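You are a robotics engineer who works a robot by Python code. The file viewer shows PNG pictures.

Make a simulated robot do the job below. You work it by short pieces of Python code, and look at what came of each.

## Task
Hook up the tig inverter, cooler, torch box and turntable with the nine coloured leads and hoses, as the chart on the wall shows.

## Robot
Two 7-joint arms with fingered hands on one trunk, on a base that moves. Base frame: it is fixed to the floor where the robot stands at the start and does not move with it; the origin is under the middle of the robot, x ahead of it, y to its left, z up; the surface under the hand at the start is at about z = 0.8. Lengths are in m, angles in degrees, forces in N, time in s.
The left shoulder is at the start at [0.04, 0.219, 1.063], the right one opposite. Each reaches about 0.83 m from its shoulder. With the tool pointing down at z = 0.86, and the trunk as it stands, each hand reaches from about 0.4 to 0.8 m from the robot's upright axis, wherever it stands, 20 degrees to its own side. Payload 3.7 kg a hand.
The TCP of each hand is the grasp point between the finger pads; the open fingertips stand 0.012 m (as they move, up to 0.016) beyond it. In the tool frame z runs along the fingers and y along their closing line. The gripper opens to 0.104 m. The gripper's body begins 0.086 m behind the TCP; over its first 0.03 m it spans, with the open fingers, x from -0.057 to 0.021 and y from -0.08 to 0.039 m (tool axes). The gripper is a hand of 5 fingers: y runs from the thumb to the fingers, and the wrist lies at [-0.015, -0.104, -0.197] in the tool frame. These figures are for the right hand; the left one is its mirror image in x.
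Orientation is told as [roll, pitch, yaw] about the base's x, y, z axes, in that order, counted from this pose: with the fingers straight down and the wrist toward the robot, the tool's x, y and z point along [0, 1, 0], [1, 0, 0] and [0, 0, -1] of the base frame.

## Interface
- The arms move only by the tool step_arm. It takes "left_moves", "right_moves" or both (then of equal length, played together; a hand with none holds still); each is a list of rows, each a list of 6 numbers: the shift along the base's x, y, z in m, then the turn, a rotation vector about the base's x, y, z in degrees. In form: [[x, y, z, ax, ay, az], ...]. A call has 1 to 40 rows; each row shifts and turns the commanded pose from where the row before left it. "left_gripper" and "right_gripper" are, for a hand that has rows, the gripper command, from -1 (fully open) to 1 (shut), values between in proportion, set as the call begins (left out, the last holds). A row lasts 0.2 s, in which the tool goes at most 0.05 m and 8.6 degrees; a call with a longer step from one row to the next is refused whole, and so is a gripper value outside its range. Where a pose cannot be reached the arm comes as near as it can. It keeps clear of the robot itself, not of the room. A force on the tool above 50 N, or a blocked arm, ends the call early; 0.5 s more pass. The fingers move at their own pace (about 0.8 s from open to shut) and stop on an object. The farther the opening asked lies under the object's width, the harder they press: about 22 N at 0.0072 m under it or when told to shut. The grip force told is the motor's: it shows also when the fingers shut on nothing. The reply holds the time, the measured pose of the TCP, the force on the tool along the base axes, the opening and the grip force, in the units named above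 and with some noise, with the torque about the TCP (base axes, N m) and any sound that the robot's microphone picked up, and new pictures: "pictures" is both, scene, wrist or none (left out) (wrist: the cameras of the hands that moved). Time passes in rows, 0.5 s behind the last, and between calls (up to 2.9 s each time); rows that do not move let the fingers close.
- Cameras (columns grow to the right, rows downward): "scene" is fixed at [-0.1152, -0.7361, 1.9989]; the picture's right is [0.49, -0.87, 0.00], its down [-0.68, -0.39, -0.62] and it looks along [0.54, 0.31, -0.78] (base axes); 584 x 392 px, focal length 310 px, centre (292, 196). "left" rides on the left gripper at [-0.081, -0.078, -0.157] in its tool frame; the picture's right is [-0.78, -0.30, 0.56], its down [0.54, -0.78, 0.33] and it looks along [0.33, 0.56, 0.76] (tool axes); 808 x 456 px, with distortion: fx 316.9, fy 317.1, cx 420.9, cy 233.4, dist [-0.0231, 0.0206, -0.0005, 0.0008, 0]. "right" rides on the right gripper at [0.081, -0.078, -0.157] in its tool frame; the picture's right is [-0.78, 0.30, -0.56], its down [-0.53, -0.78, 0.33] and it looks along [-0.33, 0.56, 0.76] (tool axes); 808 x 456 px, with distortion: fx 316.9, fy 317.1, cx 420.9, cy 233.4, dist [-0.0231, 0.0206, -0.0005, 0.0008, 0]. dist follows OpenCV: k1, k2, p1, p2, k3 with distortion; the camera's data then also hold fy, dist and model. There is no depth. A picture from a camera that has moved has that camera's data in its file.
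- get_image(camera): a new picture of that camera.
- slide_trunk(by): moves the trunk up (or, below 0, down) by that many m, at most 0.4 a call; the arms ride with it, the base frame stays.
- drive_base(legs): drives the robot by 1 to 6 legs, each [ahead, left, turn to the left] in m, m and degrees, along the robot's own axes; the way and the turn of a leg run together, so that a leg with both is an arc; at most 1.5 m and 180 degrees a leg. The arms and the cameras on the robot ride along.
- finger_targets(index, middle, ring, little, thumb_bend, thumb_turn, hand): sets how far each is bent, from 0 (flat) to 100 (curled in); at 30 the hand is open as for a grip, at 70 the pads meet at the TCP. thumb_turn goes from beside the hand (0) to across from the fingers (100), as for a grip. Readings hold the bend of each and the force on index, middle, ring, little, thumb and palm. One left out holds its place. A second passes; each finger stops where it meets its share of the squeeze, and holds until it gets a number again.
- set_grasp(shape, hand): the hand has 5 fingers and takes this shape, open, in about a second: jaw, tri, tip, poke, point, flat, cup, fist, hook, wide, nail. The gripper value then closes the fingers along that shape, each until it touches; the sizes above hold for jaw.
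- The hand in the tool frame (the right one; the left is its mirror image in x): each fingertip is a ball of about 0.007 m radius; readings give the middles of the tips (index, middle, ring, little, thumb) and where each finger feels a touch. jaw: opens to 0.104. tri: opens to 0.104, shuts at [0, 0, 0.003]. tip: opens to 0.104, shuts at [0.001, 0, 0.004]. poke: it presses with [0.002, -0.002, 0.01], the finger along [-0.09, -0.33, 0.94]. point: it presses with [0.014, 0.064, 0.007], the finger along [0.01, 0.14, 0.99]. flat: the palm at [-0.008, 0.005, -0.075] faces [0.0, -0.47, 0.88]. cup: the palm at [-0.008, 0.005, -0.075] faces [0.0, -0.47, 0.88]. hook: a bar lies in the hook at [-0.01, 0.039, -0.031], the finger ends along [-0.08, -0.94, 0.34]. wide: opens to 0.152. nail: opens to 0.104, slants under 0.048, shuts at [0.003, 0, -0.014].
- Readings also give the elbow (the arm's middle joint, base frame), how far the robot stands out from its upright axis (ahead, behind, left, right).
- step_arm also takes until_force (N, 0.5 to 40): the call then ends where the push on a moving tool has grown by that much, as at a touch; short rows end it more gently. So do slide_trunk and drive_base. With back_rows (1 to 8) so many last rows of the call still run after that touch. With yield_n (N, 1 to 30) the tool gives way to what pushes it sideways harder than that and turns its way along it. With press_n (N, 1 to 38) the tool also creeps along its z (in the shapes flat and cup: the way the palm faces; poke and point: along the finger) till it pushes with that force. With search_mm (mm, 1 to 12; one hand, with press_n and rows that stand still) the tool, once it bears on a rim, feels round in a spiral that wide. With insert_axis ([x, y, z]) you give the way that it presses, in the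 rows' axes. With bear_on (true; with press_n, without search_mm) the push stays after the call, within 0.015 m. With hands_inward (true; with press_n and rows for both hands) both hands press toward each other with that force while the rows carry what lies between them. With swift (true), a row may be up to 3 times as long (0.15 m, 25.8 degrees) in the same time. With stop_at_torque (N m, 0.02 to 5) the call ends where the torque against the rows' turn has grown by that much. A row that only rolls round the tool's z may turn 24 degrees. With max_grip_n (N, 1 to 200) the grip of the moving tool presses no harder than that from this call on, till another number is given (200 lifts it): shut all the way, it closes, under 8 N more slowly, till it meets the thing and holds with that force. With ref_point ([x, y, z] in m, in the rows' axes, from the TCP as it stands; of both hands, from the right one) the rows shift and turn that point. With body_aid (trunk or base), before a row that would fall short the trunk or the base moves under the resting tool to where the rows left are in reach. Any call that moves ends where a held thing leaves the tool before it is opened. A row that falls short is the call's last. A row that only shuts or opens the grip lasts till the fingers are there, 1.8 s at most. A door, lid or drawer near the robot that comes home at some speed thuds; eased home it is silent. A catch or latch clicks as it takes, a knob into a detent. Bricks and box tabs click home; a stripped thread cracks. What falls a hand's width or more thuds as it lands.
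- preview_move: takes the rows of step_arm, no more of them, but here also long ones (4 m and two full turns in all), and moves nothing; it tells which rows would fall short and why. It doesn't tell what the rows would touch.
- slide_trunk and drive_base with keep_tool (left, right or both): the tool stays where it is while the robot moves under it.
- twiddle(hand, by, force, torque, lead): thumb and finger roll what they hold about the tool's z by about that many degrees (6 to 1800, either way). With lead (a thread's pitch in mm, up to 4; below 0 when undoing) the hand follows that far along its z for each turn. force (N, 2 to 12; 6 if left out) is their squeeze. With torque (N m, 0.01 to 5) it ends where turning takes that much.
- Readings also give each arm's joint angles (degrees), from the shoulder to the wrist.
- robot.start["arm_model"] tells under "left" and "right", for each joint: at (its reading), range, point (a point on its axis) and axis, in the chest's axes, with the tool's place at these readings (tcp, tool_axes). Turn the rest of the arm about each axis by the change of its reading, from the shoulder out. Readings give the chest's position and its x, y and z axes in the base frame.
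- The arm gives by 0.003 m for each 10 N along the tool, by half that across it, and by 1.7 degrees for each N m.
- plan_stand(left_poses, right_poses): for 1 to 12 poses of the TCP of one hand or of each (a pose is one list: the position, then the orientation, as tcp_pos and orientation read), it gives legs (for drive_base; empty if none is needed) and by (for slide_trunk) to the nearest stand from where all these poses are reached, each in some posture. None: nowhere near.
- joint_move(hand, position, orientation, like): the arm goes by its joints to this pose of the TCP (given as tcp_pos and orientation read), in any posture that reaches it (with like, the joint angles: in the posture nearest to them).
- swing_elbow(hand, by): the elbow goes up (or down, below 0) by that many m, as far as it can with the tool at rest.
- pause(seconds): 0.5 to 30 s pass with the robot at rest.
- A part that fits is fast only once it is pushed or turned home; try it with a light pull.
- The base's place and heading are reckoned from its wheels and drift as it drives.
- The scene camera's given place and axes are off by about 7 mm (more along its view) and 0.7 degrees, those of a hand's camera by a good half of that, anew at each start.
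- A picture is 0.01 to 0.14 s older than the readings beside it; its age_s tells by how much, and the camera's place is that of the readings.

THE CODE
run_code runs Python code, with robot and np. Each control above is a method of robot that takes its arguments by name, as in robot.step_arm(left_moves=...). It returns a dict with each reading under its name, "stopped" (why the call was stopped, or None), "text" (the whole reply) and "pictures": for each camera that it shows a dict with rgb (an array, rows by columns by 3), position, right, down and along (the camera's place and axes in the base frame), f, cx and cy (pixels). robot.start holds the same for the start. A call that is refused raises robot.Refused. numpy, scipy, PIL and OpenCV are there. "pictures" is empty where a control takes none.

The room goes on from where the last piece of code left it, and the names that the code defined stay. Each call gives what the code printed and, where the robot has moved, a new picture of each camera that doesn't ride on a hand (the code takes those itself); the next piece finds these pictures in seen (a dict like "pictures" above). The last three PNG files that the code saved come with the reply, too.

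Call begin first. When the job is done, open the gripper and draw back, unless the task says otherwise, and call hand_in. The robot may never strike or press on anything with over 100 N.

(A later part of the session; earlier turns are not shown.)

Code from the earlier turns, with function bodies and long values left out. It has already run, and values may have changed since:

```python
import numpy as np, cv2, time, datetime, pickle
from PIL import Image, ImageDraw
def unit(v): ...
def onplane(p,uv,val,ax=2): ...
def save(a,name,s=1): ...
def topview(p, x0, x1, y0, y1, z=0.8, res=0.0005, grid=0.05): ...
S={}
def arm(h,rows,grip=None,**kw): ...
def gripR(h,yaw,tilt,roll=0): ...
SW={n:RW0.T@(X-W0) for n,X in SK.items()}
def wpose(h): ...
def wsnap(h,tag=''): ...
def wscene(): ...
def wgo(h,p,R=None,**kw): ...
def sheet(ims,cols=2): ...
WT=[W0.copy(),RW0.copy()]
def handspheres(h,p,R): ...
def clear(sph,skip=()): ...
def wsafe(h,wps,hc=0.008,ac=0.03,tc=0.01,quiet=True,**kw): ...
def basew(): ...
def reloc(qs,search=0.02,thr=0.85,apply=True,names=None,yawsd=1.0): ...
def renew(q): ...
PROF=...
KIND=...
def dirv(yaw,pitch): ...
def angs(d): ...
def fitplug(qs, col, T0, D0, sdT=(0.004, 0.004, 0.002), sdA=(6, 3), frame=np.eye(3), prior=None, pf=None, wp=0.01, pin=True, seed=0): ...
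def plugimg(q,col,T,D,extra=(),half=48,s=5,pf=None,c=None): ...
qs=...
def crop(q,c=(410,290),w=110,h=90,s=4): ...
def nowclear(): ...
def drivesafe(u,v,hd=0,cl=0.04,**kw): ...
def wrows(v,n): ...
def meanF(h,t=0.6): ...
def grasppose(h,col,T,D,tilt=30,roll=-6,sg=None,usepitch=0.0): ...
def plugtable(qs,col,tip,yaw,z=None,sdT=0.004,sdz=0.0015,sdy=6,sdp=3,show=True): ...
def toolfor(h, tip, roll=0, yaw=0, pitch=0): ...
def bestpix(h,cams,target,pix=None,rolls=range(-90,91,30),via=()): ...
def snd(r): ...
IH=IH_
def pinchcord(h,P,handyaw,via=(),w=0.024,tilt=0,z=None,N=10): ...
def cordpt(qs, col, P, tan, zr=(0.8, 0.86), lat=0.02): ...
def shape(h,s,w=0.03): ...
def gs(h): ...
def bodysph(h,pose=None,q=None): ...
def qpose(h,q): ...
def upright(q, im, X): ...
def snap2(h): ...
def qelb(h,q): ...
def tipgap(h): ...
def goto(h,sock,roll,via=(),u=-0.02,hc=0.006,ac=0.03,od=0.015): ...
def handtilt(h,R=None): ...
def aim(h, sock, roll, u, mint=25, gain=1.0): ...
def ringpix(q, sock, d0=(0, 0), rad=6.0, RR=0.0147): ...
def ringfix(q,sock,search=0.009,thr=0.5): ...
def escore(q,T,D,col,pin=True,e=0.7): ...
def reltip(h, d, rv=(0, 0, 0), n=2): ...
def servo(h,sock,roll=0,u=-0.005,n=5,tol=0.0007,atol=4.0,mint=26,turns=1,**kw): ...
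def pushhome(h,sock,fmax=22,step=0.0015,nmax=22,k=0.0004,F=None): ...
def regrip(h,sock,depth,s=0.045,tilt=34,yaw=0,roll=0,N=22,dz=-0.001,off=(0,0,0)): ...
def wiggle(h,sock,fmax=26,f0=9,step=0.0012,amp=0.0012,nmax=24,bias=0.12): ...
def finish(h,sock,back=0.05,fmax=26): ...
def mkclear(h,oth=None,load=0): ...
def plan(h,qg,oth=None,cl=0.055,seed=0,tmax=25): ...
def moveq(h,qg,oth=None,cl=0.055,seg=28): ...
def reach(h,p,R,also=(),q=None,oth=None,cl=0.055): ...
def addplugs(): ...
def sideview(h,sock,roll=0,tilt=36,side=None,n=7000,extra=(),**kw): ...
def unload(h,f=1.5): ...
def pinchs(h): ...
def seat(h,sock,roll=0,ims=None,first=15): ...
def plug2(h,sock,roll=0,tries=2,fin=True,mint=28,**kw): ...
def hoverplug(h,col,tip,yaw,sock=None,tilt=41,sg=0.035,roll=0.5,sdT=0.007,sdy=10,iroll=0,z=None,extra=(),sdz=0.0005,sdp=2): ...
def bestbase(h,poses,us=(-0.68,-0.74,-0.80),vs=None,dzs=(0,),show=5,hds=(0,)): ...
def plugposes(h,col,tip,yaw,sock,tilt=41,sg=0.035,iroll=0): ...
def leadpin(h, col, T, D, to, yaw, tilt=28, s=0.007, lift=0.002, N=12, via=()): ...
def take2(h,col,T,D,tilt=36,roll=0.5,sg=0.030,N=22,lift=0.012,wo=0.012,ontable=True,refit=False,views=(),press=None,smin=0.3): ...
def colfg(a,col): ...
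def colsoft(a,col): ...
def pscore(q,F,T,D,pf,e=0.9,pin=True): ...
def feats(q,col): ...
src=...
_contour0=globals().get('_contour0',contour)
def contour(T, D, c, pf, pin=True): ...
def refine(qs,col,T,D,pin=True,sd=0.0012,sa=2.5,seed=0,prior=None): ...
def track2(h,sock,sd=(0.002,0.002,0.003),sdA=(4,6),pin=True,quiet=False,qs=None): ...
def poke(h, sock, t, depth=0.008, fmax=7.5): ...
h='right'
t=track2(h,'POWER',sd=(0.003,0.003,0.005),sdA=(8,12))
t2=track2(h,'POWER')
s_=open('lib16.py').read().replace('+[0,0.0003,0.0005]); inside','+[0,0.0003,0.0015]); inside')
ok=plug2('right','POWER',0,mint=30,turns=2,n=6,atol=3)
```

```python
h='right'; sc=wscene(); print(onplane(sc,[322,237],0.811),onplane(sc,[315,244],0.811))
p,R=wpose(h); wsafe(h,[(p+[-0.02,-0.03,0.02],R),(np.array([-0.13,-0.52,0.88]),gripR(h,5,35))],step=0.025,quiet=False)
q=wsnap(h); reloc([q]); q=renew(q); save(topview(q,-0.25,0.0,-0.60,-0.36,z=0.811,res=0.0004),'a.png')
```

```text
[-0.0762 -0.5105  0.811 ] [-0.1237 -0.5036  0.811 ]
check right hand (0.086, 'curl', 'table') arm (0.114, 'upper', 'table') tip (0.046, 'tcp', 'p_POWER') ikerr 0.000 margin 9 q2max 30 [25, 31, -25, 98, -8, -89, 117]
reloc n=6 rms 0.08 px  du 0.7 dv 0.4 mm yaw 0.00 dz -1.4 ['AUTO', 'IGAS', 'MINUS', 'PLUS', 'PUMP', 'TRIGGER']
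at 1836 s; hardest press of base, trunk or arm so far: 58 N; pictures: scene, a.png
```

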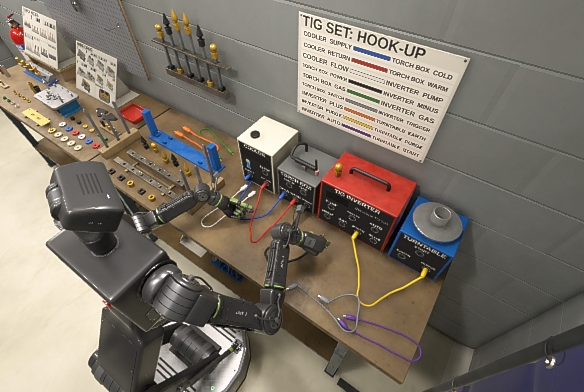

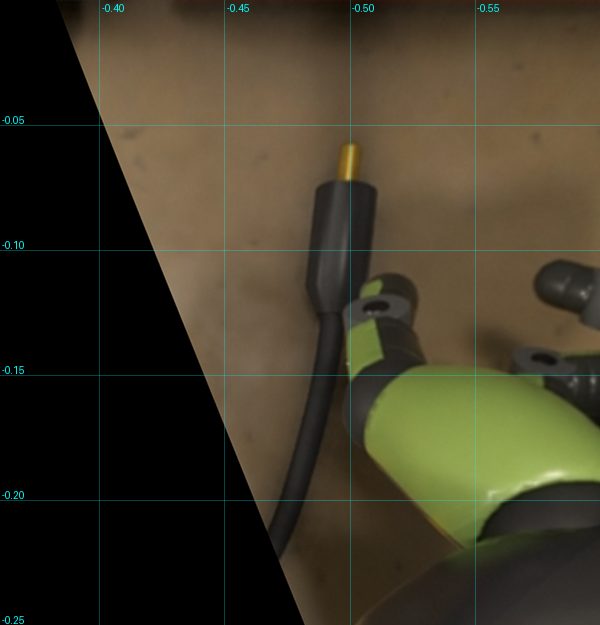

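```python
h='right'; T,D=plugtable([q],'black',[-0.058,-0.5005],-6,sdz=0.0004,sdp=1.5)
G,R=grasppose(h,'black',T,D,40,0.5,0.046); wsafe(h,[(G+[0,-0.005,0.04],R)],step=0.012,quiet=False)
sideview(h,'MINUS',tilt=37,el=(0,32),az=(14,36),n=10000,extra=bodysph(h,(G,R)))
ok,ims=take2(h,'black',T,D,tilt=40,sg=0.046); print(ok); save(sheet(ims,2),'b.png')
if ok:
    t=goto(h,'MINUS',0,via=[toolfor(h,[-0.045,-0.49,0.85],yaw=-3)],u=-0.018); ok=plug2(h,'MINUS',0,mint=30,turns=2,n=6,atol=3); print(ok)
```

```text
black tip [-0.0587 -0.5005  0.8114] yaw -6.9 pitch -0.0 score 0.70
check right hand (0.055, 'knuck', 'table') arm (0.114, 'fore', 'table') tip (0.043, 'tcp', 'table') ikerr 0.000 margin 25 q2max 27 [28, 21, -28, 85, -21, -90, 130]
   side -34.3 d 0.35 el 23 az 17 [719. 374.] cl 0.032 0.070 tcp [-0.17 -0.29  0.86] [47, -1, -47, 67, 50, -79, 145]
   side -35.2 d 0.34 el 30 az 15 [670. 365.] cl 0.036 0.077 tcp [-0.12 -0.29  0.87] [50, -4, -48, 60, 39, -74, 134]
   side -35.3 d 0.35 el 29 az 15 [651. 328.] cl 0.031 0.064 tcp [-0.11 -0.28  0.87] [47, 0, -47, 64, 38, -65, 121]
   way [[35, 1, -37, 84, 38, -74, 143], [47, -1, -47, 67, 50, -79, 145]]
left w [-0.1649 -0.2901  0.8601] F [-0.5  1.  -0.1] T [-0.01, -0.03, 0.01] open 0.0264 ff [0.0, 0.0, 0.0, 0.0, 0.0, 0.0] q [46, -1, -45, 67, 48, -80, 144] elb [-0.425  0.026  1.   ]
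   centring 0.3 mm, s off -2.1, fit 0.63
STOPPED: stopped in row 8 (right hand): the held thing left the tool; the commanded pose is now the measured one
touch True tips low [0.8013 0.8357 0.8039]
  open 0.0167 motor 22.2 ff [21.1, 0.0, 0.1, 0.1, 20.9, 0.0] tips [[0.7, 15.3, 3.7], [0.8, -15.8, 1.8]] touch [(0, [0.3, -2.8, 0.3]), (4, [-1.3, 4.7, 1.1])]
   gap 31.2 mm F [0.11, -0.21, 0.12]
  open 0.0168 motor 21.7 ff [20.9, 0.0, 0.1, 0.1, 20.8, 0.0] tips [[0.7, 15.3, 3.7], [0.8, -15.8, 1.8]] touch [(0, [-0.4, -3.8, 0.6]), (4, [-0.7, 4.6, 0.6])]
inhand [0.0365 0.0013 0.0353] tilt 45.2 skew 1.9 moved mm [1.2 0.5 4.3] score 0.57 gaps [15.8 34.2 15.6] s [47.2 98.5 49.5] | world tip [-0.0573 -0.5029  0.8213] yaw -8.7 pitch -5.4
True
   end posture [37, 17, -31, 68, -21, -73, 131] err 0.000 margin 30 clear (0.049, 'thumb', 'inv') (0.104, 'fore', 'table') other 0.062
  off mm [-21.1   1.6   5.4] yaw 3.5 pitch 8.7 fit 0.95 0.43 moved 5.4 pinch 2.6 rings 1.00 1.00 (0.6 1.7 mm) tilt 36/45
   end clearance (0.039, 'thumb', 'inv')
  off mm [-21.4   1.8   5.5] yaw 3.7 pitch 8.8 fit 0.96 0.44 moved 0.3 pinch 2.6 rings 1.00 1.00 (0.5 1.7 mm) tilt 36/45
  off mm [-7.2 -0.7  0.8] yaw -0.7 pitch 0.7 fit 0.97 0.43 moved 1.6 pinch 3.3 rings 0.93 1.00 (0.8 1.6 mm) tilt 36/36
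  off mm [-4.4 -0.1  0.4] yaw -1.6 pitch 0.3 fit 0.95 0.39 moved 0.8 pinch 3.1 rings 0.90 0.94 (0.5 1.6 mm) tilt 36/36
  off mm [6.1 0.  0.1] yaw -2.0 pitch 1.2 fit 0.60 0.23 moved 2.0 pinch 2.3 rings 0.90 0.89 (0.2 1.3 mm) tilt 35/36
   poke -1.0:-0.0 0.5:-2.1 2.0:-3.9 2.8:-6.3 4.3:-9.4 lever [-1.3  0.3] lat [0. 0.]
  off mm [-6.1 -9.9  4.5] yaw -11.3 pitch 2.9 fit 0.95 0.40 moved 9.2 pinch 2.9 rings 0.97 1.00 (0.6 1.0 mm) tilt 33/36
  off mm [-10.1   6.7  -2.3] yaw 8.9 pitch 0.6 fit 1.04 0.43 moved 7.9 pinch 2.4 rings 1.00 1.00 (0.5 0.9 mm) tilt 33/33
  off mm [-8.2  5.6  0.4] yaw 4.8 pitch -0.5 fit 1.04 0.42 moved 5.2 pinch 2.9 rings 1.00 1.00 (0.7 0.8 mm) tilt 34/33
  off mm [-4.8 -1.  -0.1] yaw 4.3 pitch -0.2 fit 1.02 0.42 moved 1.4 pinch 2.5 rings 0.94 0.92 (0.5 0.9 mm) tilt 33/33
  off mm [-4.1 -3.2  0.8] yaw 1.4 pitch 0.4 fit 0.91 0.41 moved 2.5 pinch 2.5 rings 0.97 0.92 (0.5 0.8 mm) tilt 33/33
  off mm [-5.1  0.7 -0.1] yaw 2.0 pitch 2.5 fit 0.94 0.39 moved 1.7 pinch 2.2 rings 0.93 0.93 (0.7 0.9 mm) tilt 31/33
  off mm [12.   0.8  0.2] yaw 3.5 pitch 0.9 fit 0.57 0.20 moved 3.8 pinch 2.3 rings 0.84 0.82 (1.5 1.0 mm) tilt 32/33
   poke -1.0:-0.2 0.5:-0.1 2.0:-0.6 2.8:-0.1 4.3:-0.8 5.8:-2.7 7.3:-3.8 8.8:-4.5 10.3:-3.6 11.8:-4.6 lever [1.7 2. ] lat [-2.1 -1.5]
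push 12.7:[-6, 1, -1] 13.1:[-7, 0, 0] 12.0:[-10, 0, 1] 13.0:[-10, 1, 0] 13.5:[-11, -1, 0] 16.1:[-15, 0, -1] 16.5:[-15, 0, 0] 18.0:[-12, 0, -1]heard: snap lat mm [1.6 0.1]
pull (u mm, N) [(17.3, -7.3), (16.5, -1.3), (16.1, 2.7), (15.6, 6.1)]
DONE 8 MINUS
True
at 1898 s; hardest press of base, trunk or arm so far: 58 N; pictures: scene, b.png, a.png
```

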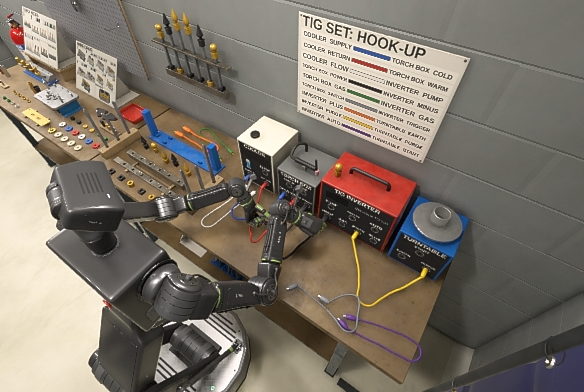

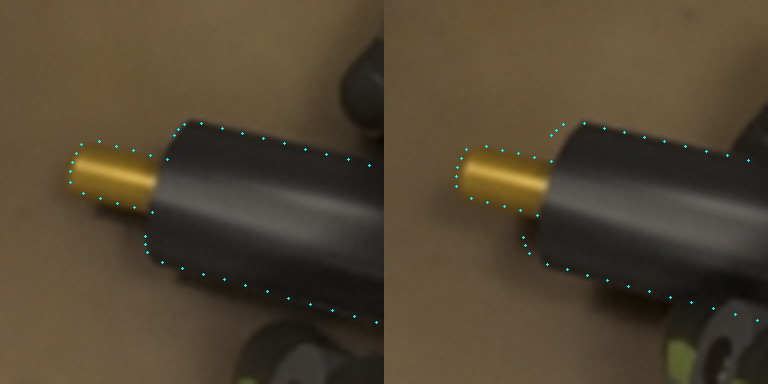

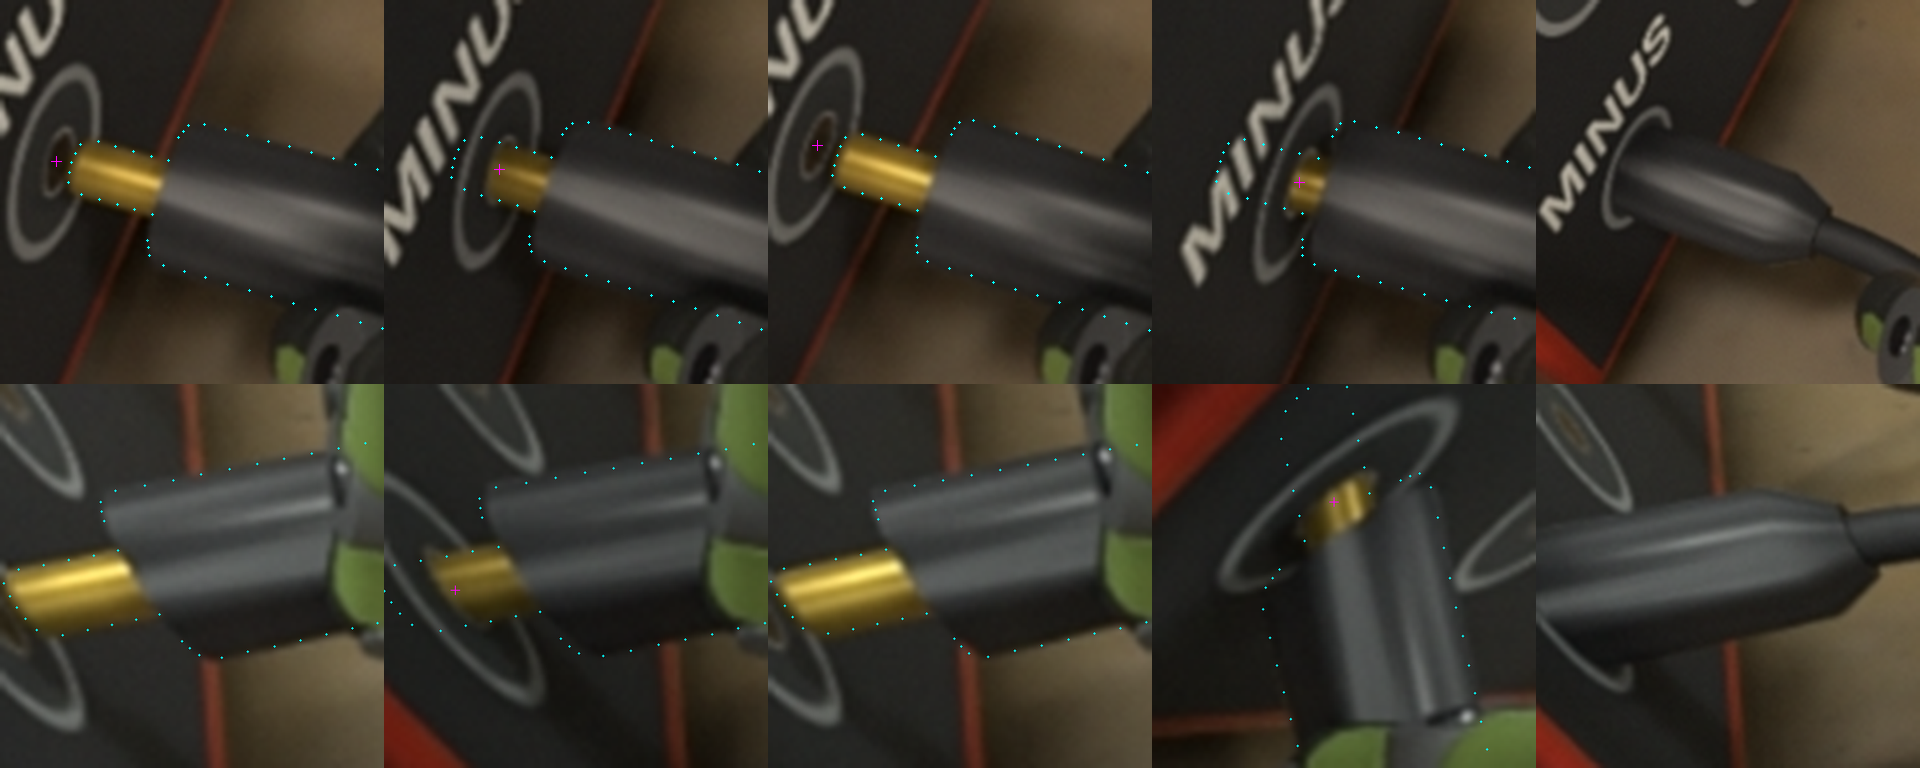

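```python
pr,Rr=wpose('right'); wsafe('right',[(pr+[-0.04,-0.04,0.07],Rr)],step=0.025)
pl,Rl=wpose('left'); wsafe('left',[(pl+[0,0.03,0.07],Rl)],step=0.025)
drivesafe(-0.82,-0.22,0)
QTV=[28,6,-6,116,0,-10,10]
moveq('left',QTV); moveq('right',QTV); print(nowclear())
qa=wsnap('right'); reloc([qa])
drivesafe(-0.82,0.30,0); save(crop(wscene(),c=(170,160),w=110,h=75,s=6),'a.png')
```

```text
drive clearance (0.059, 'left fore', 'rod3')
base [-0.823 -0.218 -0.029]
   way [[28, 6, -6, 116, 0, -10, 10]]
left w [-0.2493 -0.0536  1.2896] F [-1.  -0.4  0.1] T [-0.01, 0.02, 0.0] open 0.0264 ff [0.1, 0.0, 0.0, 0.1, 0.0, 0.0] q [29, 13, -11, 116, -30, -12, 45] elb [-0.616  0.065  0.951]
   way [[28, 6, -6, 116, 0, -10, 10]]
right w [-0.249  -0.3819  1.2866] F [0.1 0.4 0.7] T [0.0, 0.01, 0.01] open 0.0359 ff [0.1, 0.1, 0.1, 0.0, 0.0, 0.0] q [28, 10, -9, 116, -22, -11, 35] elb [-0.617 -0.492  0.946]
{'left': ((0.145, 'fore', 'rod3'), (0.139, 'wrist', 'rod3')), 'right': ((0.197, 'upper', 'table'), (0.305, 'wrist', 'table'))}
reloc: too few rings 0
drive clearance (0.119, 'right wrist', 'rod3')
base [-0.825  0.32   0.171]
at 1924 s; hardest press of base, trunk or arm so far: 58 N; pictures: scene, a.png
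```

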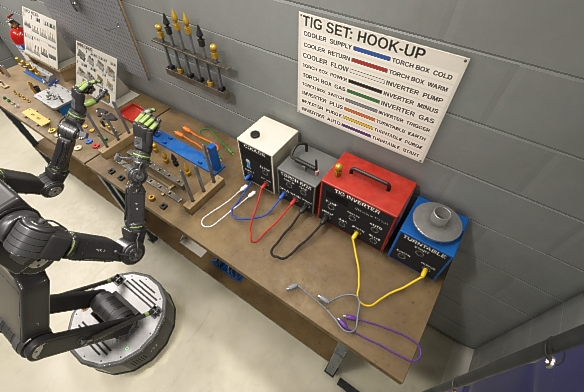

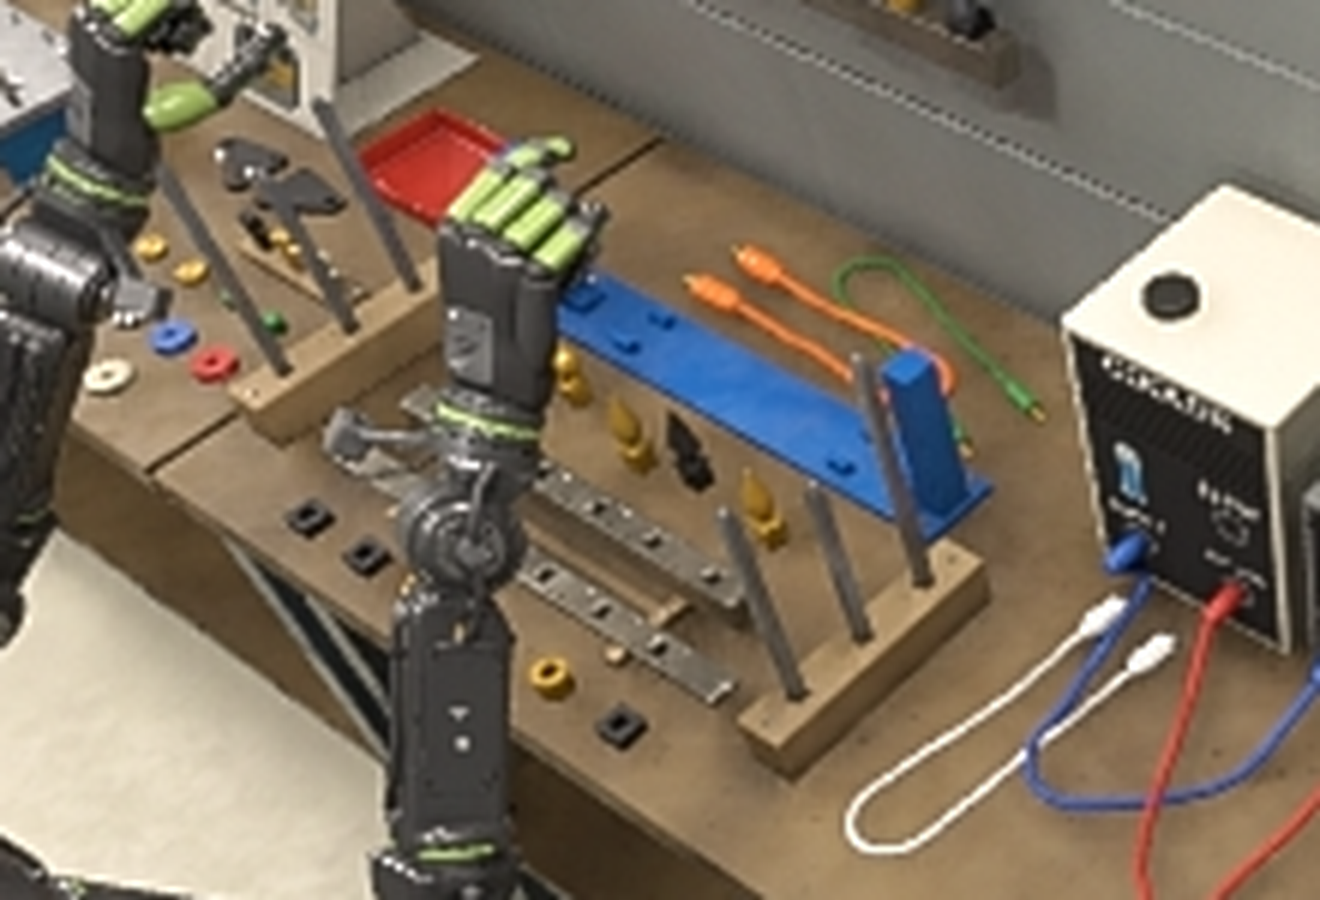

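```python
for h,vs in (('left',(0.0,0.1,0.2,0.3)),('right',(0.4,0.5,0.6,0.7))):
  for P,yaws in (((0.06,0.25,0.815),(0,180,135,-135,90,-90)),((0.14,0.45,0.815),(0,180,135,-135,90,-90,45,-45))):
    for yaw in yaws:
      for tilt,roll in ((0,0),):
        R=gripR(h,yaw,tilt,roll); P=np.array(P); hc=clear(handspheres(h,P,R))
        o=bestbase(h,[(P,R)],us=(-0.66,),vs=vs,dzs=(0,-0.08),show=0)
        print(h,P,yaw,hc,('v %.2f dz %.2f margin %.0f arm %.3f'%(o[0][2],o[0][3],o[0][5],o[0][6]),o[0][8]) if o else None)
```

```text
left [0.06  0.25  0.815] 0 (0.0, 'neck', 'postR') None
left [0.06  0.25  0.815] 180 (0.044, 'curl', 'table') None
left [0.06  0.25  0.815] 135 (0.001, 'wrist', 'wall') None
left [0.06  0.25  0.815] -135 (0.039, 'thumb', 'plate') None
left [0.06  0.25  0.815] 90 (-0.019, 'wrist', 'wall') None
left [0.06  0.25  0.815] -90 (-0.004, 'cam', 'postR') ('v 0.10 dz -0.08 margin 24 arm 0.048', [66, 9, -51, 39, 34, -57, 25])
left [0.14  0.45  0.815] 0 (-0.046, 'cam', 'wall') None
left [0.14  0.45  0.815] 180 (-0.01, 'wrist', 'wall') None
left [0.14  0.45  0.815] 135 (-0.079, 'wrist', 'wall') None
left [0.14  0.45  0.815] -135 (0.004, 'knuck', 'wall') None
left [0.14  0.45  0.815] 90 (-0.099, 'wrist', 'wall') None
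left [0.14  0.45  0.815] -90 (0.024, 'knuck', 'wall') None
left [0.14  0.45  0.815] 45 (-0.081, 'cam', 'wall') None
left [0.14  0.45  0.815] -45 (0.027, 'knuck', 'wall') None
right [0.06  0.25  0.815] 0 (0.034, 'cam', 'wall') None
right [0.06  0.25  0.815] 180 (-0.004, 'cam', 'postR') None
right [0.06  0.25  0.815] 135 (-0.022, 'neck', 'postR') None
right [0.06  0.25  0.815] -135 (0.001, 'wrist', 'wall') None
right [0.06  0.25  0.815] 90 (0.01, 'neck', 'postR') ('v 0.50 dz -0.08 margin 25 arm 0.019', [65, 19, -47, 40, 41, -56, 14])
right [0.06  0.25  0.815] -90 (-0.019, 'wrist', 'wall') None
right [0.14  0.45  0.815] 0 (-0.046, 'cam', 'wall') None
right [0.14  0.45  0.815] 180 (-0.01, 'wrist', 'wall') None
right [0.14  0.45  0.815] 135 (0.004, 'knuck', 'wall') None
right [0.14  0.45  0.815] -135 (-0.079, 'wrist', 'wall') None
right [0.14  0.45  0.815] 90 (0.024, 'knuck', 'wall') None
right [0.14  0.45  0.815] -90 (-0.099, 'wrist', 'wall') None
right [0.14  0.45  0.815] 45 (0.027, 'knuck', 'wall') None
right [0.14  0.45  0.815] -45 (-0.081, 'cam', 'wall') None
at 1924 s; hardest press of base, trunk or arm so far: 58 N; pictures: none, as the robot has not moved
```

```python
h='right'
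QLB=[-12,12,0,122,0,-20,0]; print(qpose('left',QLB)[0],qelb('left',QLB))
moveq('left',QLB); print(nowclear())
drivesafe(-0.72,0.50,0); print(nowclear())
qs=[]
for cams,tg in (([(-0.10,0.30,1.12),(-0.12,0.30,1.15),(-0.14,0.33,1.12)],(0.08,0.33,0.8)),([(-0.10,0.50,1.12),(-0.12,0.48,1.15),(-0.14,0.48,1.12)],(0.08,0.42,0.8))):
    tp,tR=bestpix(h,cams,np.array(tg),pix=(300,200)); wsafe(h,[(tp,tR)],step=0.03,ang=6,quiet=False,hc=0.02); qs.append(wsnap(h))
qo1,qo2=qs
save(sheet([q['rgb'] for q in qs],2),'a.png'); save(sheet([topview(q,-0.05,0.21,0.10,0.65,z=0.806,res=0.0005) for q in qs],1),'b.png')
```

```text
[-0.3274  0.5598  0.9429] [-0.8286  0.6034  0.9035]
   way [[-12, 12, 0, 122, 0, -20, 0]]
left w [-0.3277  0.5596  0.942 ] F [ 0.1 -0.7  0.3] T [-0.01, -0.01, 0.0] open 0.0264 ff [0.0, 0.0, 0.1, 0.0, 0.0, 0.0] q [-12, 16, -3, 122, -11, -20, 15] elb [-0.828  0.628  0.91 ]
{'left': ((0.142, 'fore', 'parts'), (0.027, 'thumb', 'parts')), 'right': ((0.126, 'fore', 'rod3'), (0.119, 'wrist', 'rod3'))}
drive clearance (-0.068, 'left knuck', 'rodsL')
Traceback (most recent call last):
  File "code205", line 4, in <module>
    drivesafe(-0.72,0.50,0); print(nowclear())
    ~~~~~~~~~^^^^^^^^^^^^^^
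RuntimeError: drive too close
at 1930 s; hardest press of base, trunk or arm so far: 58 N; pictures: scene
```

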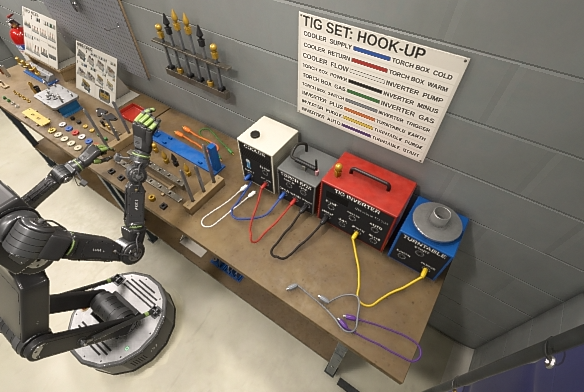

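```python
h='right'
QUP=[38,14,-5,128,0,0,0]; print(qpose('left',QUP)[0],qelb('left',QUP))
pl,Rl=wpose('left'); wsafe('left',[(pl+[0,0,0.08],Rl)],step=0.02)
moveq('left',QUP); print(nowclear())
drivesafe(-0.72,0.50,0); print(nowclear())
qs=[]
for cams,tg in (([(-0.10,0.30,1.12),(-0.12,0.30,1.15),(-0.14,0.33,1.12)],(0.08,0.33,0.8)),([(-0.10,0.50,1.12),(-0.12,0.48,1.15),(-0.14,0.48,1.12)],(0.08,0.42,0.8))):
    tp,tR=bestpix(h,cams,np.array(tg),pix=(300,200)); wsafe(h,[(tp,tR)],step=0.03,ang=6,quiet=False,hc=0.02); qs.append(wsnap(h))
qo1,qo2=qs
save(sheet([q['rgb'] for q in qs],2),'a.png'); save(sheet([topview(q,-0.05,0.21,0.10,0.65,z=0.806,res=0.0005) for q in qs],1),'b.png')
```

```text
[-0.3888  0.498   1.4462] [-0.5776  0.6137  0.9799]
   way [[38, 14, -5, 128, 0, 0, 0]]
left w [-0.3918  0.4955  1.4477] F [ 0.5 -0.6 -0.5] T [-0.03, 0.01, 0.03] open 0.0264 ff [0.0, 0.1, 0.0, 0.0, 0.1, 0.0] q [38, 14, -5, 129, -10, 0, 10] elb [-0.579  0.61   0.979]
{'left': ((0.149, 'upper', 'parts'), (0.209, 'wrist', 'rodsL')), 'right': ((0.128, 'fore', 'rod3'), (0.119, 'wrist', 'rod3'))}
drive clearance (0.052, 'left fore', 'rodsL')
base [-0.713  0.501 -0.029]
{'left': ((0.05, 'fore', 'rodsL'), (0.102, 'wrist', 'rodsL')), 'right': ((0.071, 'upper', 'parts'), (0.169, 'wrist', 'rod3'))}
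view -60 (-0.12, 0.3, 1.15)
check right hand (0.094, 'thumb', 'postR') arm (0.075, 'upper', 'parts') tip (0.066, 'tcp', 'postR') ikerr 0.000 margin 26 q2max 48 [80, 26, -62, 45, 66, -62, -21]
view -60 (-0.12, 0.48, 1.15)
check right hand (0.102, 'knuck', 'shelf') arm (0.093, 'fore', 'rod3') tip (0.08, 'tcp', 'postR') ikerr 0.000 margin 36 q2max 25 [79, 15, -67, 60, 40, -78, 31]
at 1944 s; hardest press of base, trunk or arm so far: 58 N; pictures: scene, a.png, b.png
```

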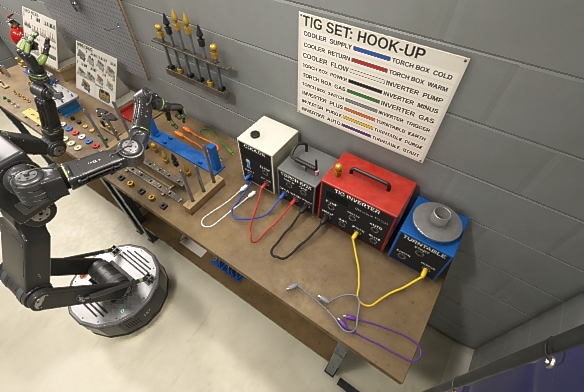

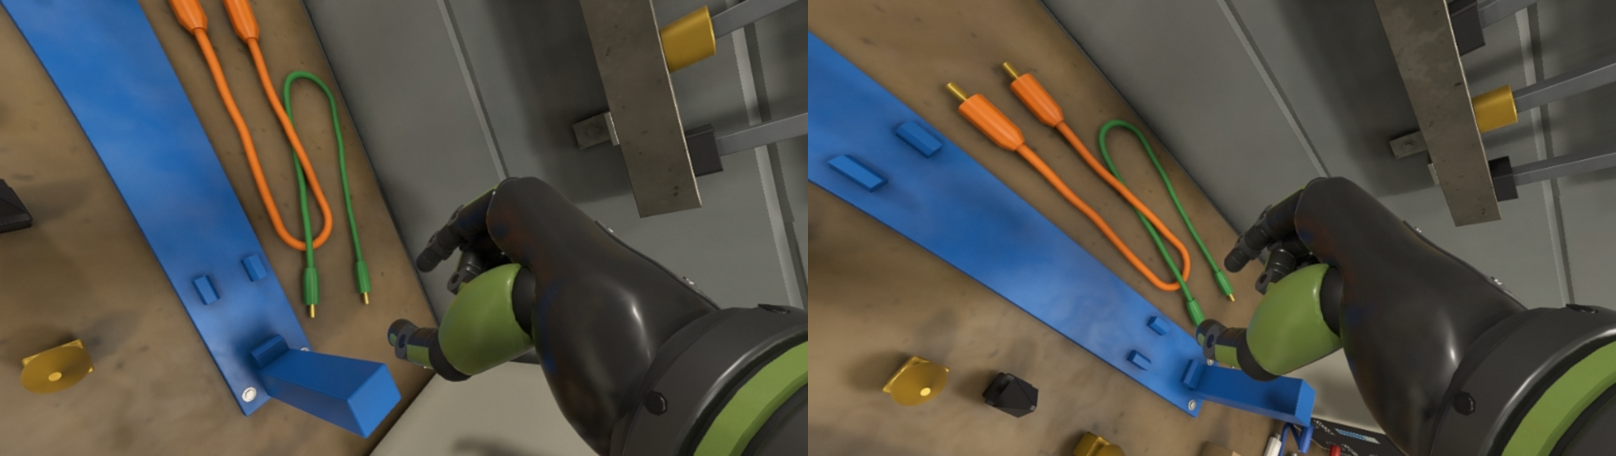

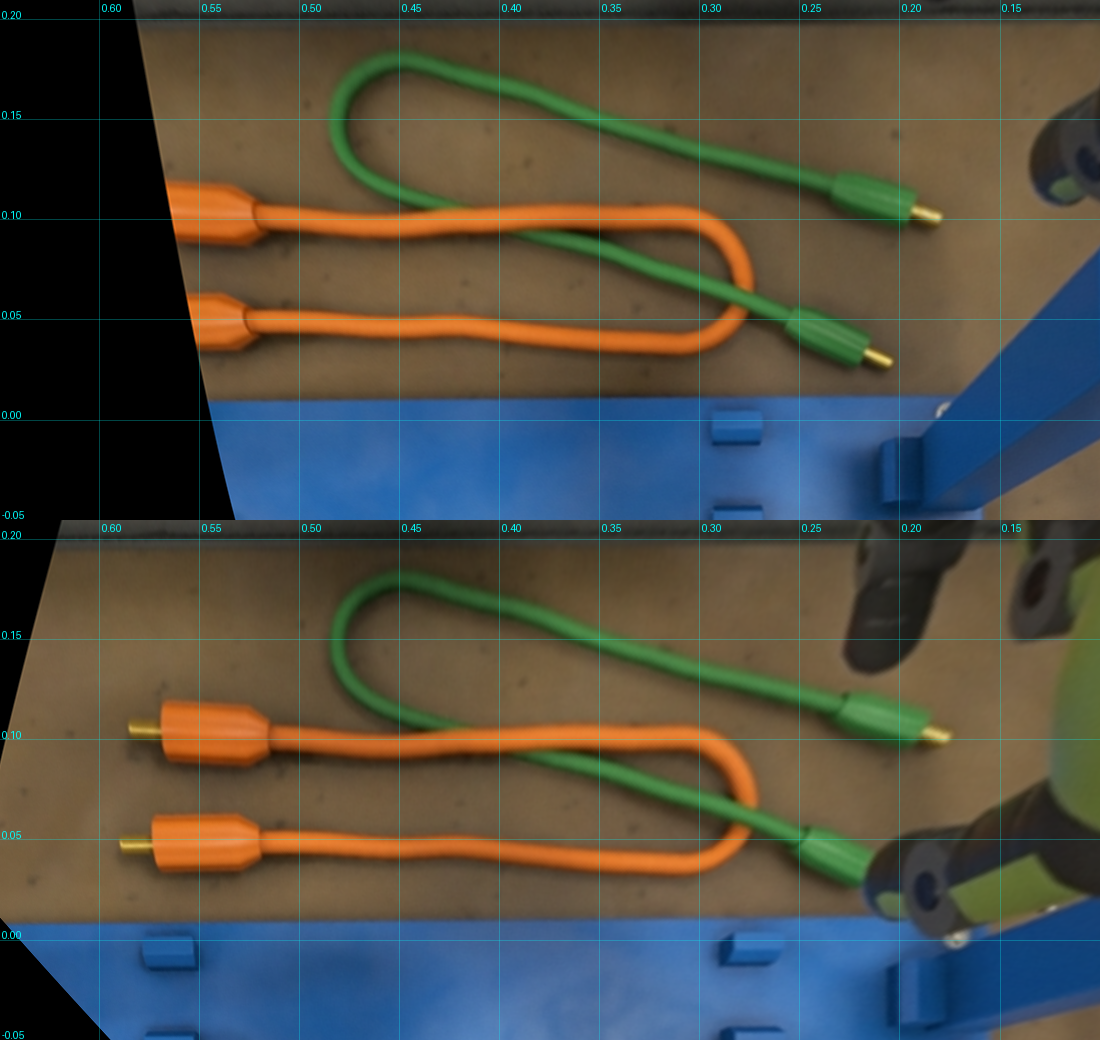

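```python
WT[0]=WT[0]+WT[1]@np.array([0.001,0.014,0]); qo1=renew(qo1); qo2=renew(qo2); print(basew())
Xo=cordpt([qo1,qo2],'orange',[0.097,0.289],75,zr=(0.80,0.83),lat=0.012); Xg=cordpt([qo1,qo2],'green',[0.069,0.289],70,zr=(0.80,0.83),lat=0.012)
for nm,pix1,pix2 in (('post top a',(400,392),None),): print(onplane(qo1,[400,392],0.965),onplane(qo1,[367,437],0.965))
R=gripR('right',78,0); P=np.array([0.098,0.289,0.815]); print(clear(handspheres('right',P,R)))
ps=[(P+[0,0,0.05],R),(P,R),(np.array([0.07,0.40,1.05]),gripR('right',78,0,-20)),(np.array([0.04,0.42,1.28]),gripR('right',78,0,-55))]
o=bestbase('right',ps,us=(-0.70,),vs=(0.40,0.46,0.52,0.58),dzs=(0,),hds=(20,35,50),show=8)
Pg=np.array([0.118,0.452,0.815]); R=gripR('right',58,0); print(clear(handspheres('right',Pg,R)))
o=bestbase('right',[(Pg+[0,0,0.05],R),(Pg,R)],us=(-0.70,),vs=(0.46,0.52,0.58,0.66),dzs=(0,),hds=(20,35,50),show=8)
```

```text
(np.float64(-0.7141434108175854), np.float64(0.48657215401988735), np.float64(-0.028636067396117237))
orange cord [0.0952 0.2895 0.8109] sd z 0.0069 score 0.85
green cord [0.0654 0.2903 0.813 ] sd z 0.0071 score 0.73
[-0.0084  0.1512  0.965 ] [-0.0442  0.1471  0.965 ]
(0.044, 'curl', 'table')
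   52.5 base -0.70 0.52 dz 0.00 hd 35 margin 30 arm 0.067 trunk 0.169 [35, 54, -17, 55, 34, -59, 33]
   51.1 base -0.70 0.58 dz 0.00 hd 35 margin 26 arm 0.071 trunk 0.178 [35, 62, -24, 50, 47, -52, 29]
   49.3 base -0.70 0.58 dz 0.00 hd 50 margin 24 arm 0.071 trunk 0.179 [-18, 65, 31, 59, 48, -53, 27]
   48.0 base -0.70 0.46 dz 0.00 hd 35 margin 27 arm 0.054 trunk 0.158 [38, 46, -12, 57, 23, -65, 35]
   40.3 base -0.70 0.40 dz 0.00 hd 35 margin 25 arm 0.032 trunk 0.152 [42, 39, -15, 56, 17, -67, 39]
   37.7 base -0.70 0.46 dz 0.00 hd 50 margin 22 arm 0.031 trunk 0.172 [0, 60, 15, 69, 33, -63, 42]
   27.2 base -0.70 0.40 dz 0.00 hd 50 margin 18 arm 0.006 trunk 0.169 [12, 56, 7, 70, 27, -68, 46]
(0.044, 'curl', 'table')
   55.4 base -0.70 0.66 dz 0.00 hd 50 margin 36 arm 0.083 trunk 0.193 [15, 73, -19, 58, 43, -62, 69]
   54.5 base -0.70 0.58 dz 0.00 hd 50 margin 37 arm 0.077 trunk 0.186 [28, 63, -19, 59, 30, -72, 70]
   54.2 base -0.70 0.52 dz 0.00 hd 50 margin 34 arm 0.074 trunk 0.180 [36, 55, -21, 57, 22, -76, 70]
   53.8 base -0.70 0.46 dz 0.00 hd 50 margin 27 arm 0.074 trunk 0.175 [44, 47, -23, 51, 15, -78, 71]
   42.3 base -0.70 0.66 dz 0.00 hd 35 margin 16 arm 0.077 trunk 0.168 [50, 47, -28, 42, 21, -65, 55]
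   39.4 base -0.70 0.58 dz 0.00 hd 35 margin 13 arm 0.078 trunk 0.160 [55, 38, -30, 40, 14, -69, 60]
at 1944 s; hardest press of base, trunk or arm so far: 58 N; pictures: none, as the robot has not moved
```

```python
h='right'
QUR=[65,45,-35,115,20,-30,30]; print(qpose(h,QUR)[0],qelb(h,QUR)); moveq(h,QUR)
drivesafe(-0.70,0.54,35); print(nowclear())
shape(h,'tri',0.018); R=gripR(h,78,0)
reach(h,P+[-0.01,0.01,0.10],R,also=[(P,R)],q=[36,56,-19,60,38,-60,33]); qo3=wsnap(h)
save(qo3['rgb'],'a.png',1.5); save(topview(qo3,-0.05,0.21,0.10,0.65,z=0.806,res=0.0005),'b.png')
```

```text
[-0.1412  0.3514  1.3718] [-0.4554  0.0545  1.1291]
   way [[65, 45, -35, 115, 20, -30, 30]]
right w [-0.1435  0.3513  1.3715] F [-0.7 -0.4 -1. ] T [0.01, -0.02, -0.03] open 0.0359 ff [0.0, 0.0, 0.0, 0.0, 0.1, 0.1] q [66, 44, -36, 115, 19, -31, 30] elb [-0.455  0.056  1.132]
drive clearance (0.054, 'right upper', 'rod3')
base [-0.712  0.54  36.471]
{'left': ((0.263, 'fore', 'rodsL'), (0.217, 'cam', 'rodsL')), 'right': ((0.167, 'upper', 'parts'), (0.177, 'cam', 'rodsL'))}
   way [[49, 52, -25, 88, 38, -75, 33], [32, 63, -16, 63, 40, -64, 36]]
right w [0.0876 0.2979 0.916 ] F [-0.2  0.8 -0.2] T [0.0, -0.01, 0.01] open 0.0181 ff [0.1, 0.0, 0.0, 0.0, 0.0, 0.0] q [32, 65, -20, 65, 42, -64, 38] elb [-0.299  0.216  1.102]
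at 1965 s; hardest press of base, trunk or arm so far: 58 N; pictures: scene, a.png, b.png
```

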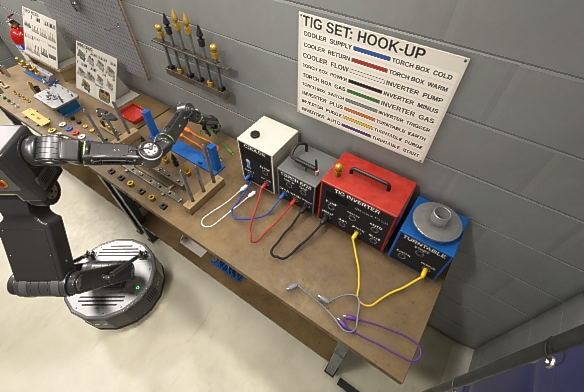

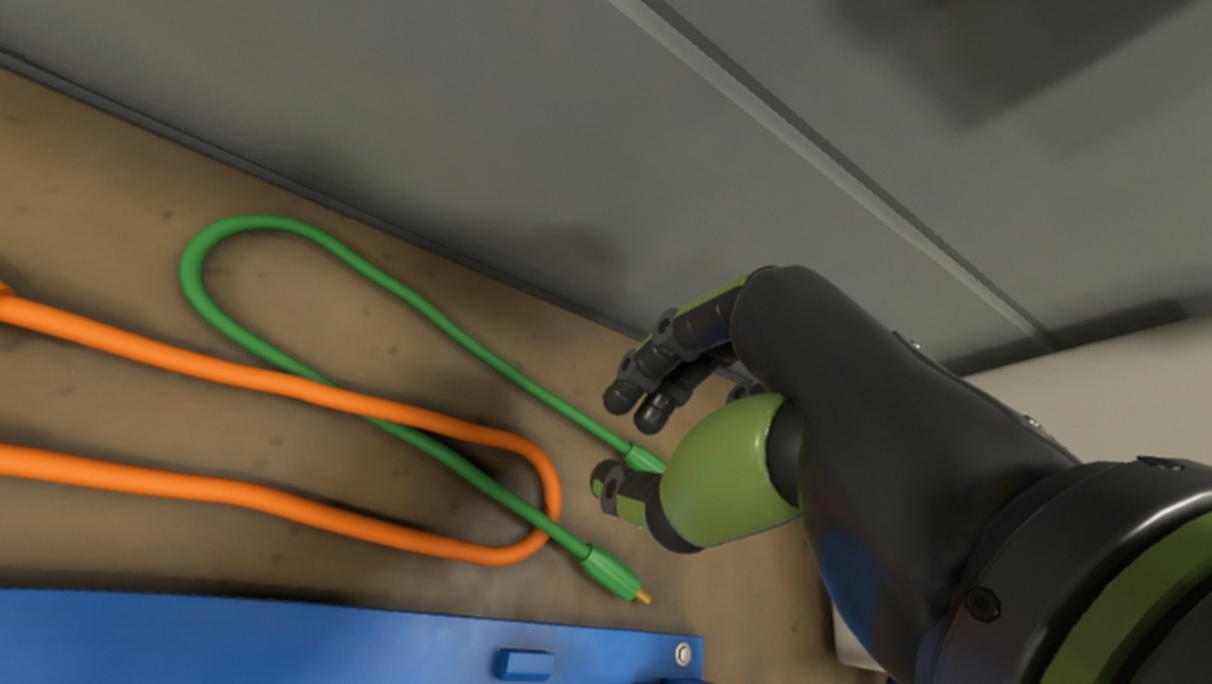

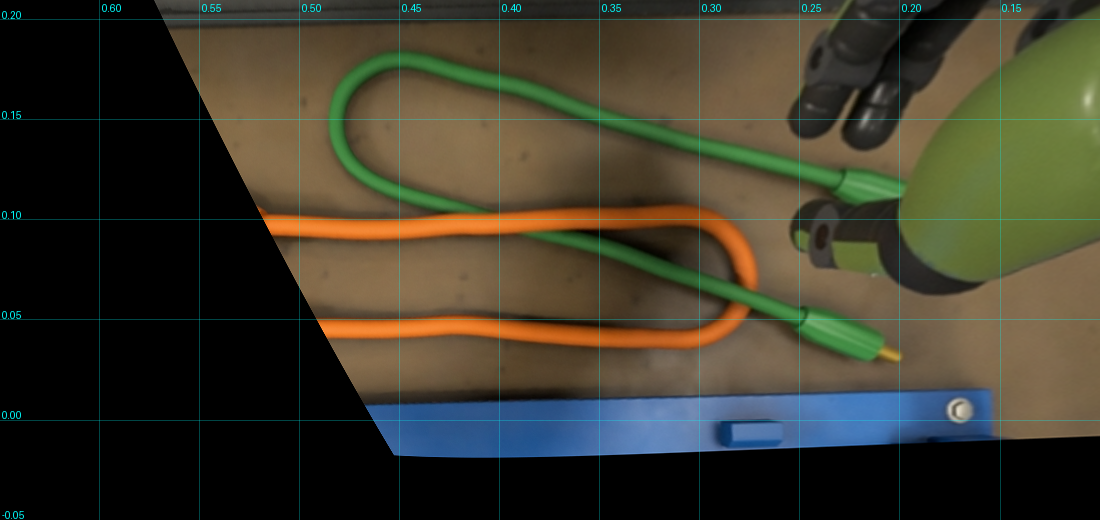

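```python
WT[0]=WT[0]+WT[1]@np.array([0.001,0.012,0]); qo3=renew(qo3); h='right'
Xo=cordpt([qo3],'orange',[0.100,0.291],80,zr=(0.8055,0.8065),lat=0.012)
q1=pinchcord(h,Xo[:2]+[0.001,0],80,w=0.018,N=14); gs(h)
p,R=wpose(h); wgo(h,p+[0,0.003,0.04],R,step=0.008); gs(h); q2=wsnap(h); print(meanF(h))
save(sheet([crop(q1,s=3),crop(q2,s=3)],2),'a.png'); save(q2['rgb'],'b.png',1.3)
```

```text
orange cord [0.1002 0.291  0.806 ] sd z 0.0004 score 0.93
check right hand (0.062, 'knuck', 'wall') arm (0.062, 'upper', 'rod3') tip (0.043, 'tcp', 'table') ikerr 0.000 margin 48 q2max 62 [35, 57, -22, 51, 40, -53, 31]
STOPPED: stopped in row 8 (right hand): the force on the tool changed by as much as was asked; the commanded pose now lies on the row's line, as far along as the tool got
touch True tips low [0.8034 0.8025 0.8035]
right w [0.1013 0.2882 0.8151] F [-0.5 -1.9  2. ] T [0.06, 0.0, -0.01] open 0.0 ff [0.0, 0.0, 0.1, 0.0, 1.8, 0.0] q [35, 54, -22, 46, 38, -48, 30] elb [-0.295  0.247  1.064]
  open 0.0000 motor 14.2 ff [0.0, 0.0, 0.1, 0.0, 1.8, 0.0] tips [[11.4, 3.6, 5.2], [0.7, -14.9, 4.0]] touch [(4, [5.0, -4.8, 9.3])]
  open 0.0000 motor 13.7 ff [0.0, 0.0, 0.0, 0.0, 0.1, 0.0] tips [[11.4, 3.6, 5.2], [1.9, -14.5, 3.9]] touch [(4, [3.8, -5.2, 9.4])]
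[-0.186   0.0883 -0.89  ]
at 1975 s; hardest press of base, trunk or arm so far: 58 N; pictures: scene, a.png, b.png
```

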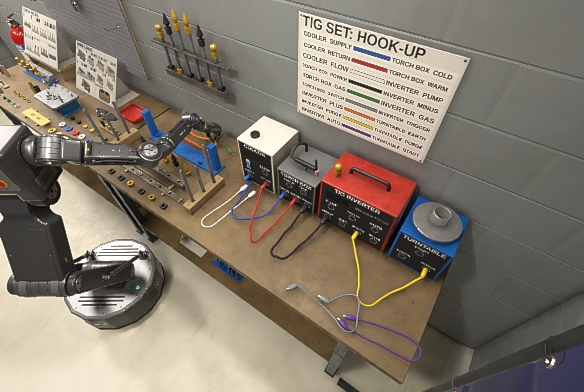

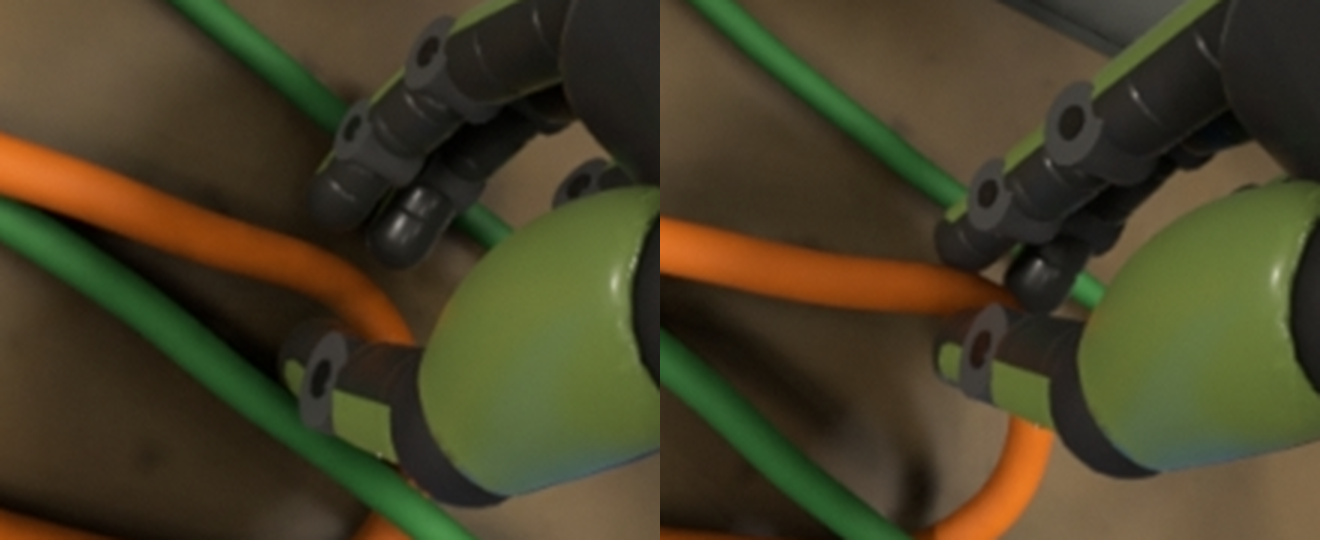

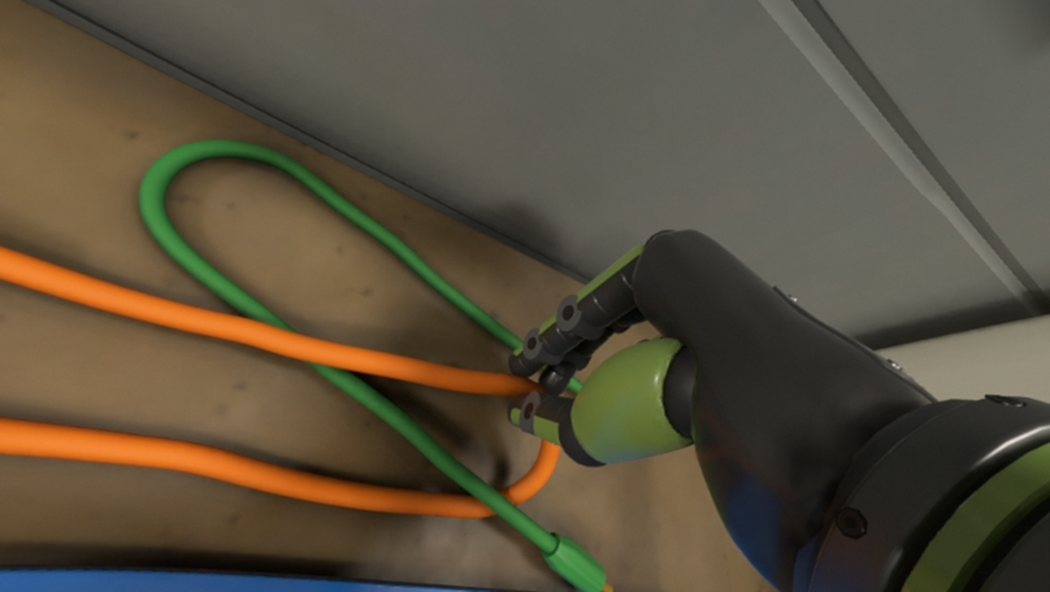

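```python
h='right'; ims=[]
for w in ([(np.array([0.09,0.32,0.93]),gripR(h,80,0,-5))],[(np.array([0.078,0.37,1.02]),gripR(h,82,0,-12))]):
    wsafe(h,w,step=0.01,ang=3,quiet=False); ims.append(wsnap(h)['rgb']); print(meanF(h))
save(sheet(ims,2),'a.png'); save(crop(wscene(),c=(195,135),w=70,h=50,s=7),'b.png')
```

```text
check right hand (0.066, 'knuck', 'wall') arm (0.058, 'upper', 'rod3') tip (0.057, 'tcp', 'table') ikerr 0.000 margin 52 q2max 63 [31, 63, -19, 71, 36, -63, 43]
[-0.1127 -0.1175 -0.47  ]
check right hand (0.045, 'knuck', 'shelf') arm (0.056, 'upper', 'rod3') tip (0.104, 'tcp', 'shelf') ikerr 0.000 margin 41 q2max 64 [36, 65, -18, 85, 31, -73, 48]
[-0.0131  0.3599 -1.1   ]
at 1982 s; hardest press of base, trunk or arm so far: 58 N; pictures: scene, a.png, b.png
```

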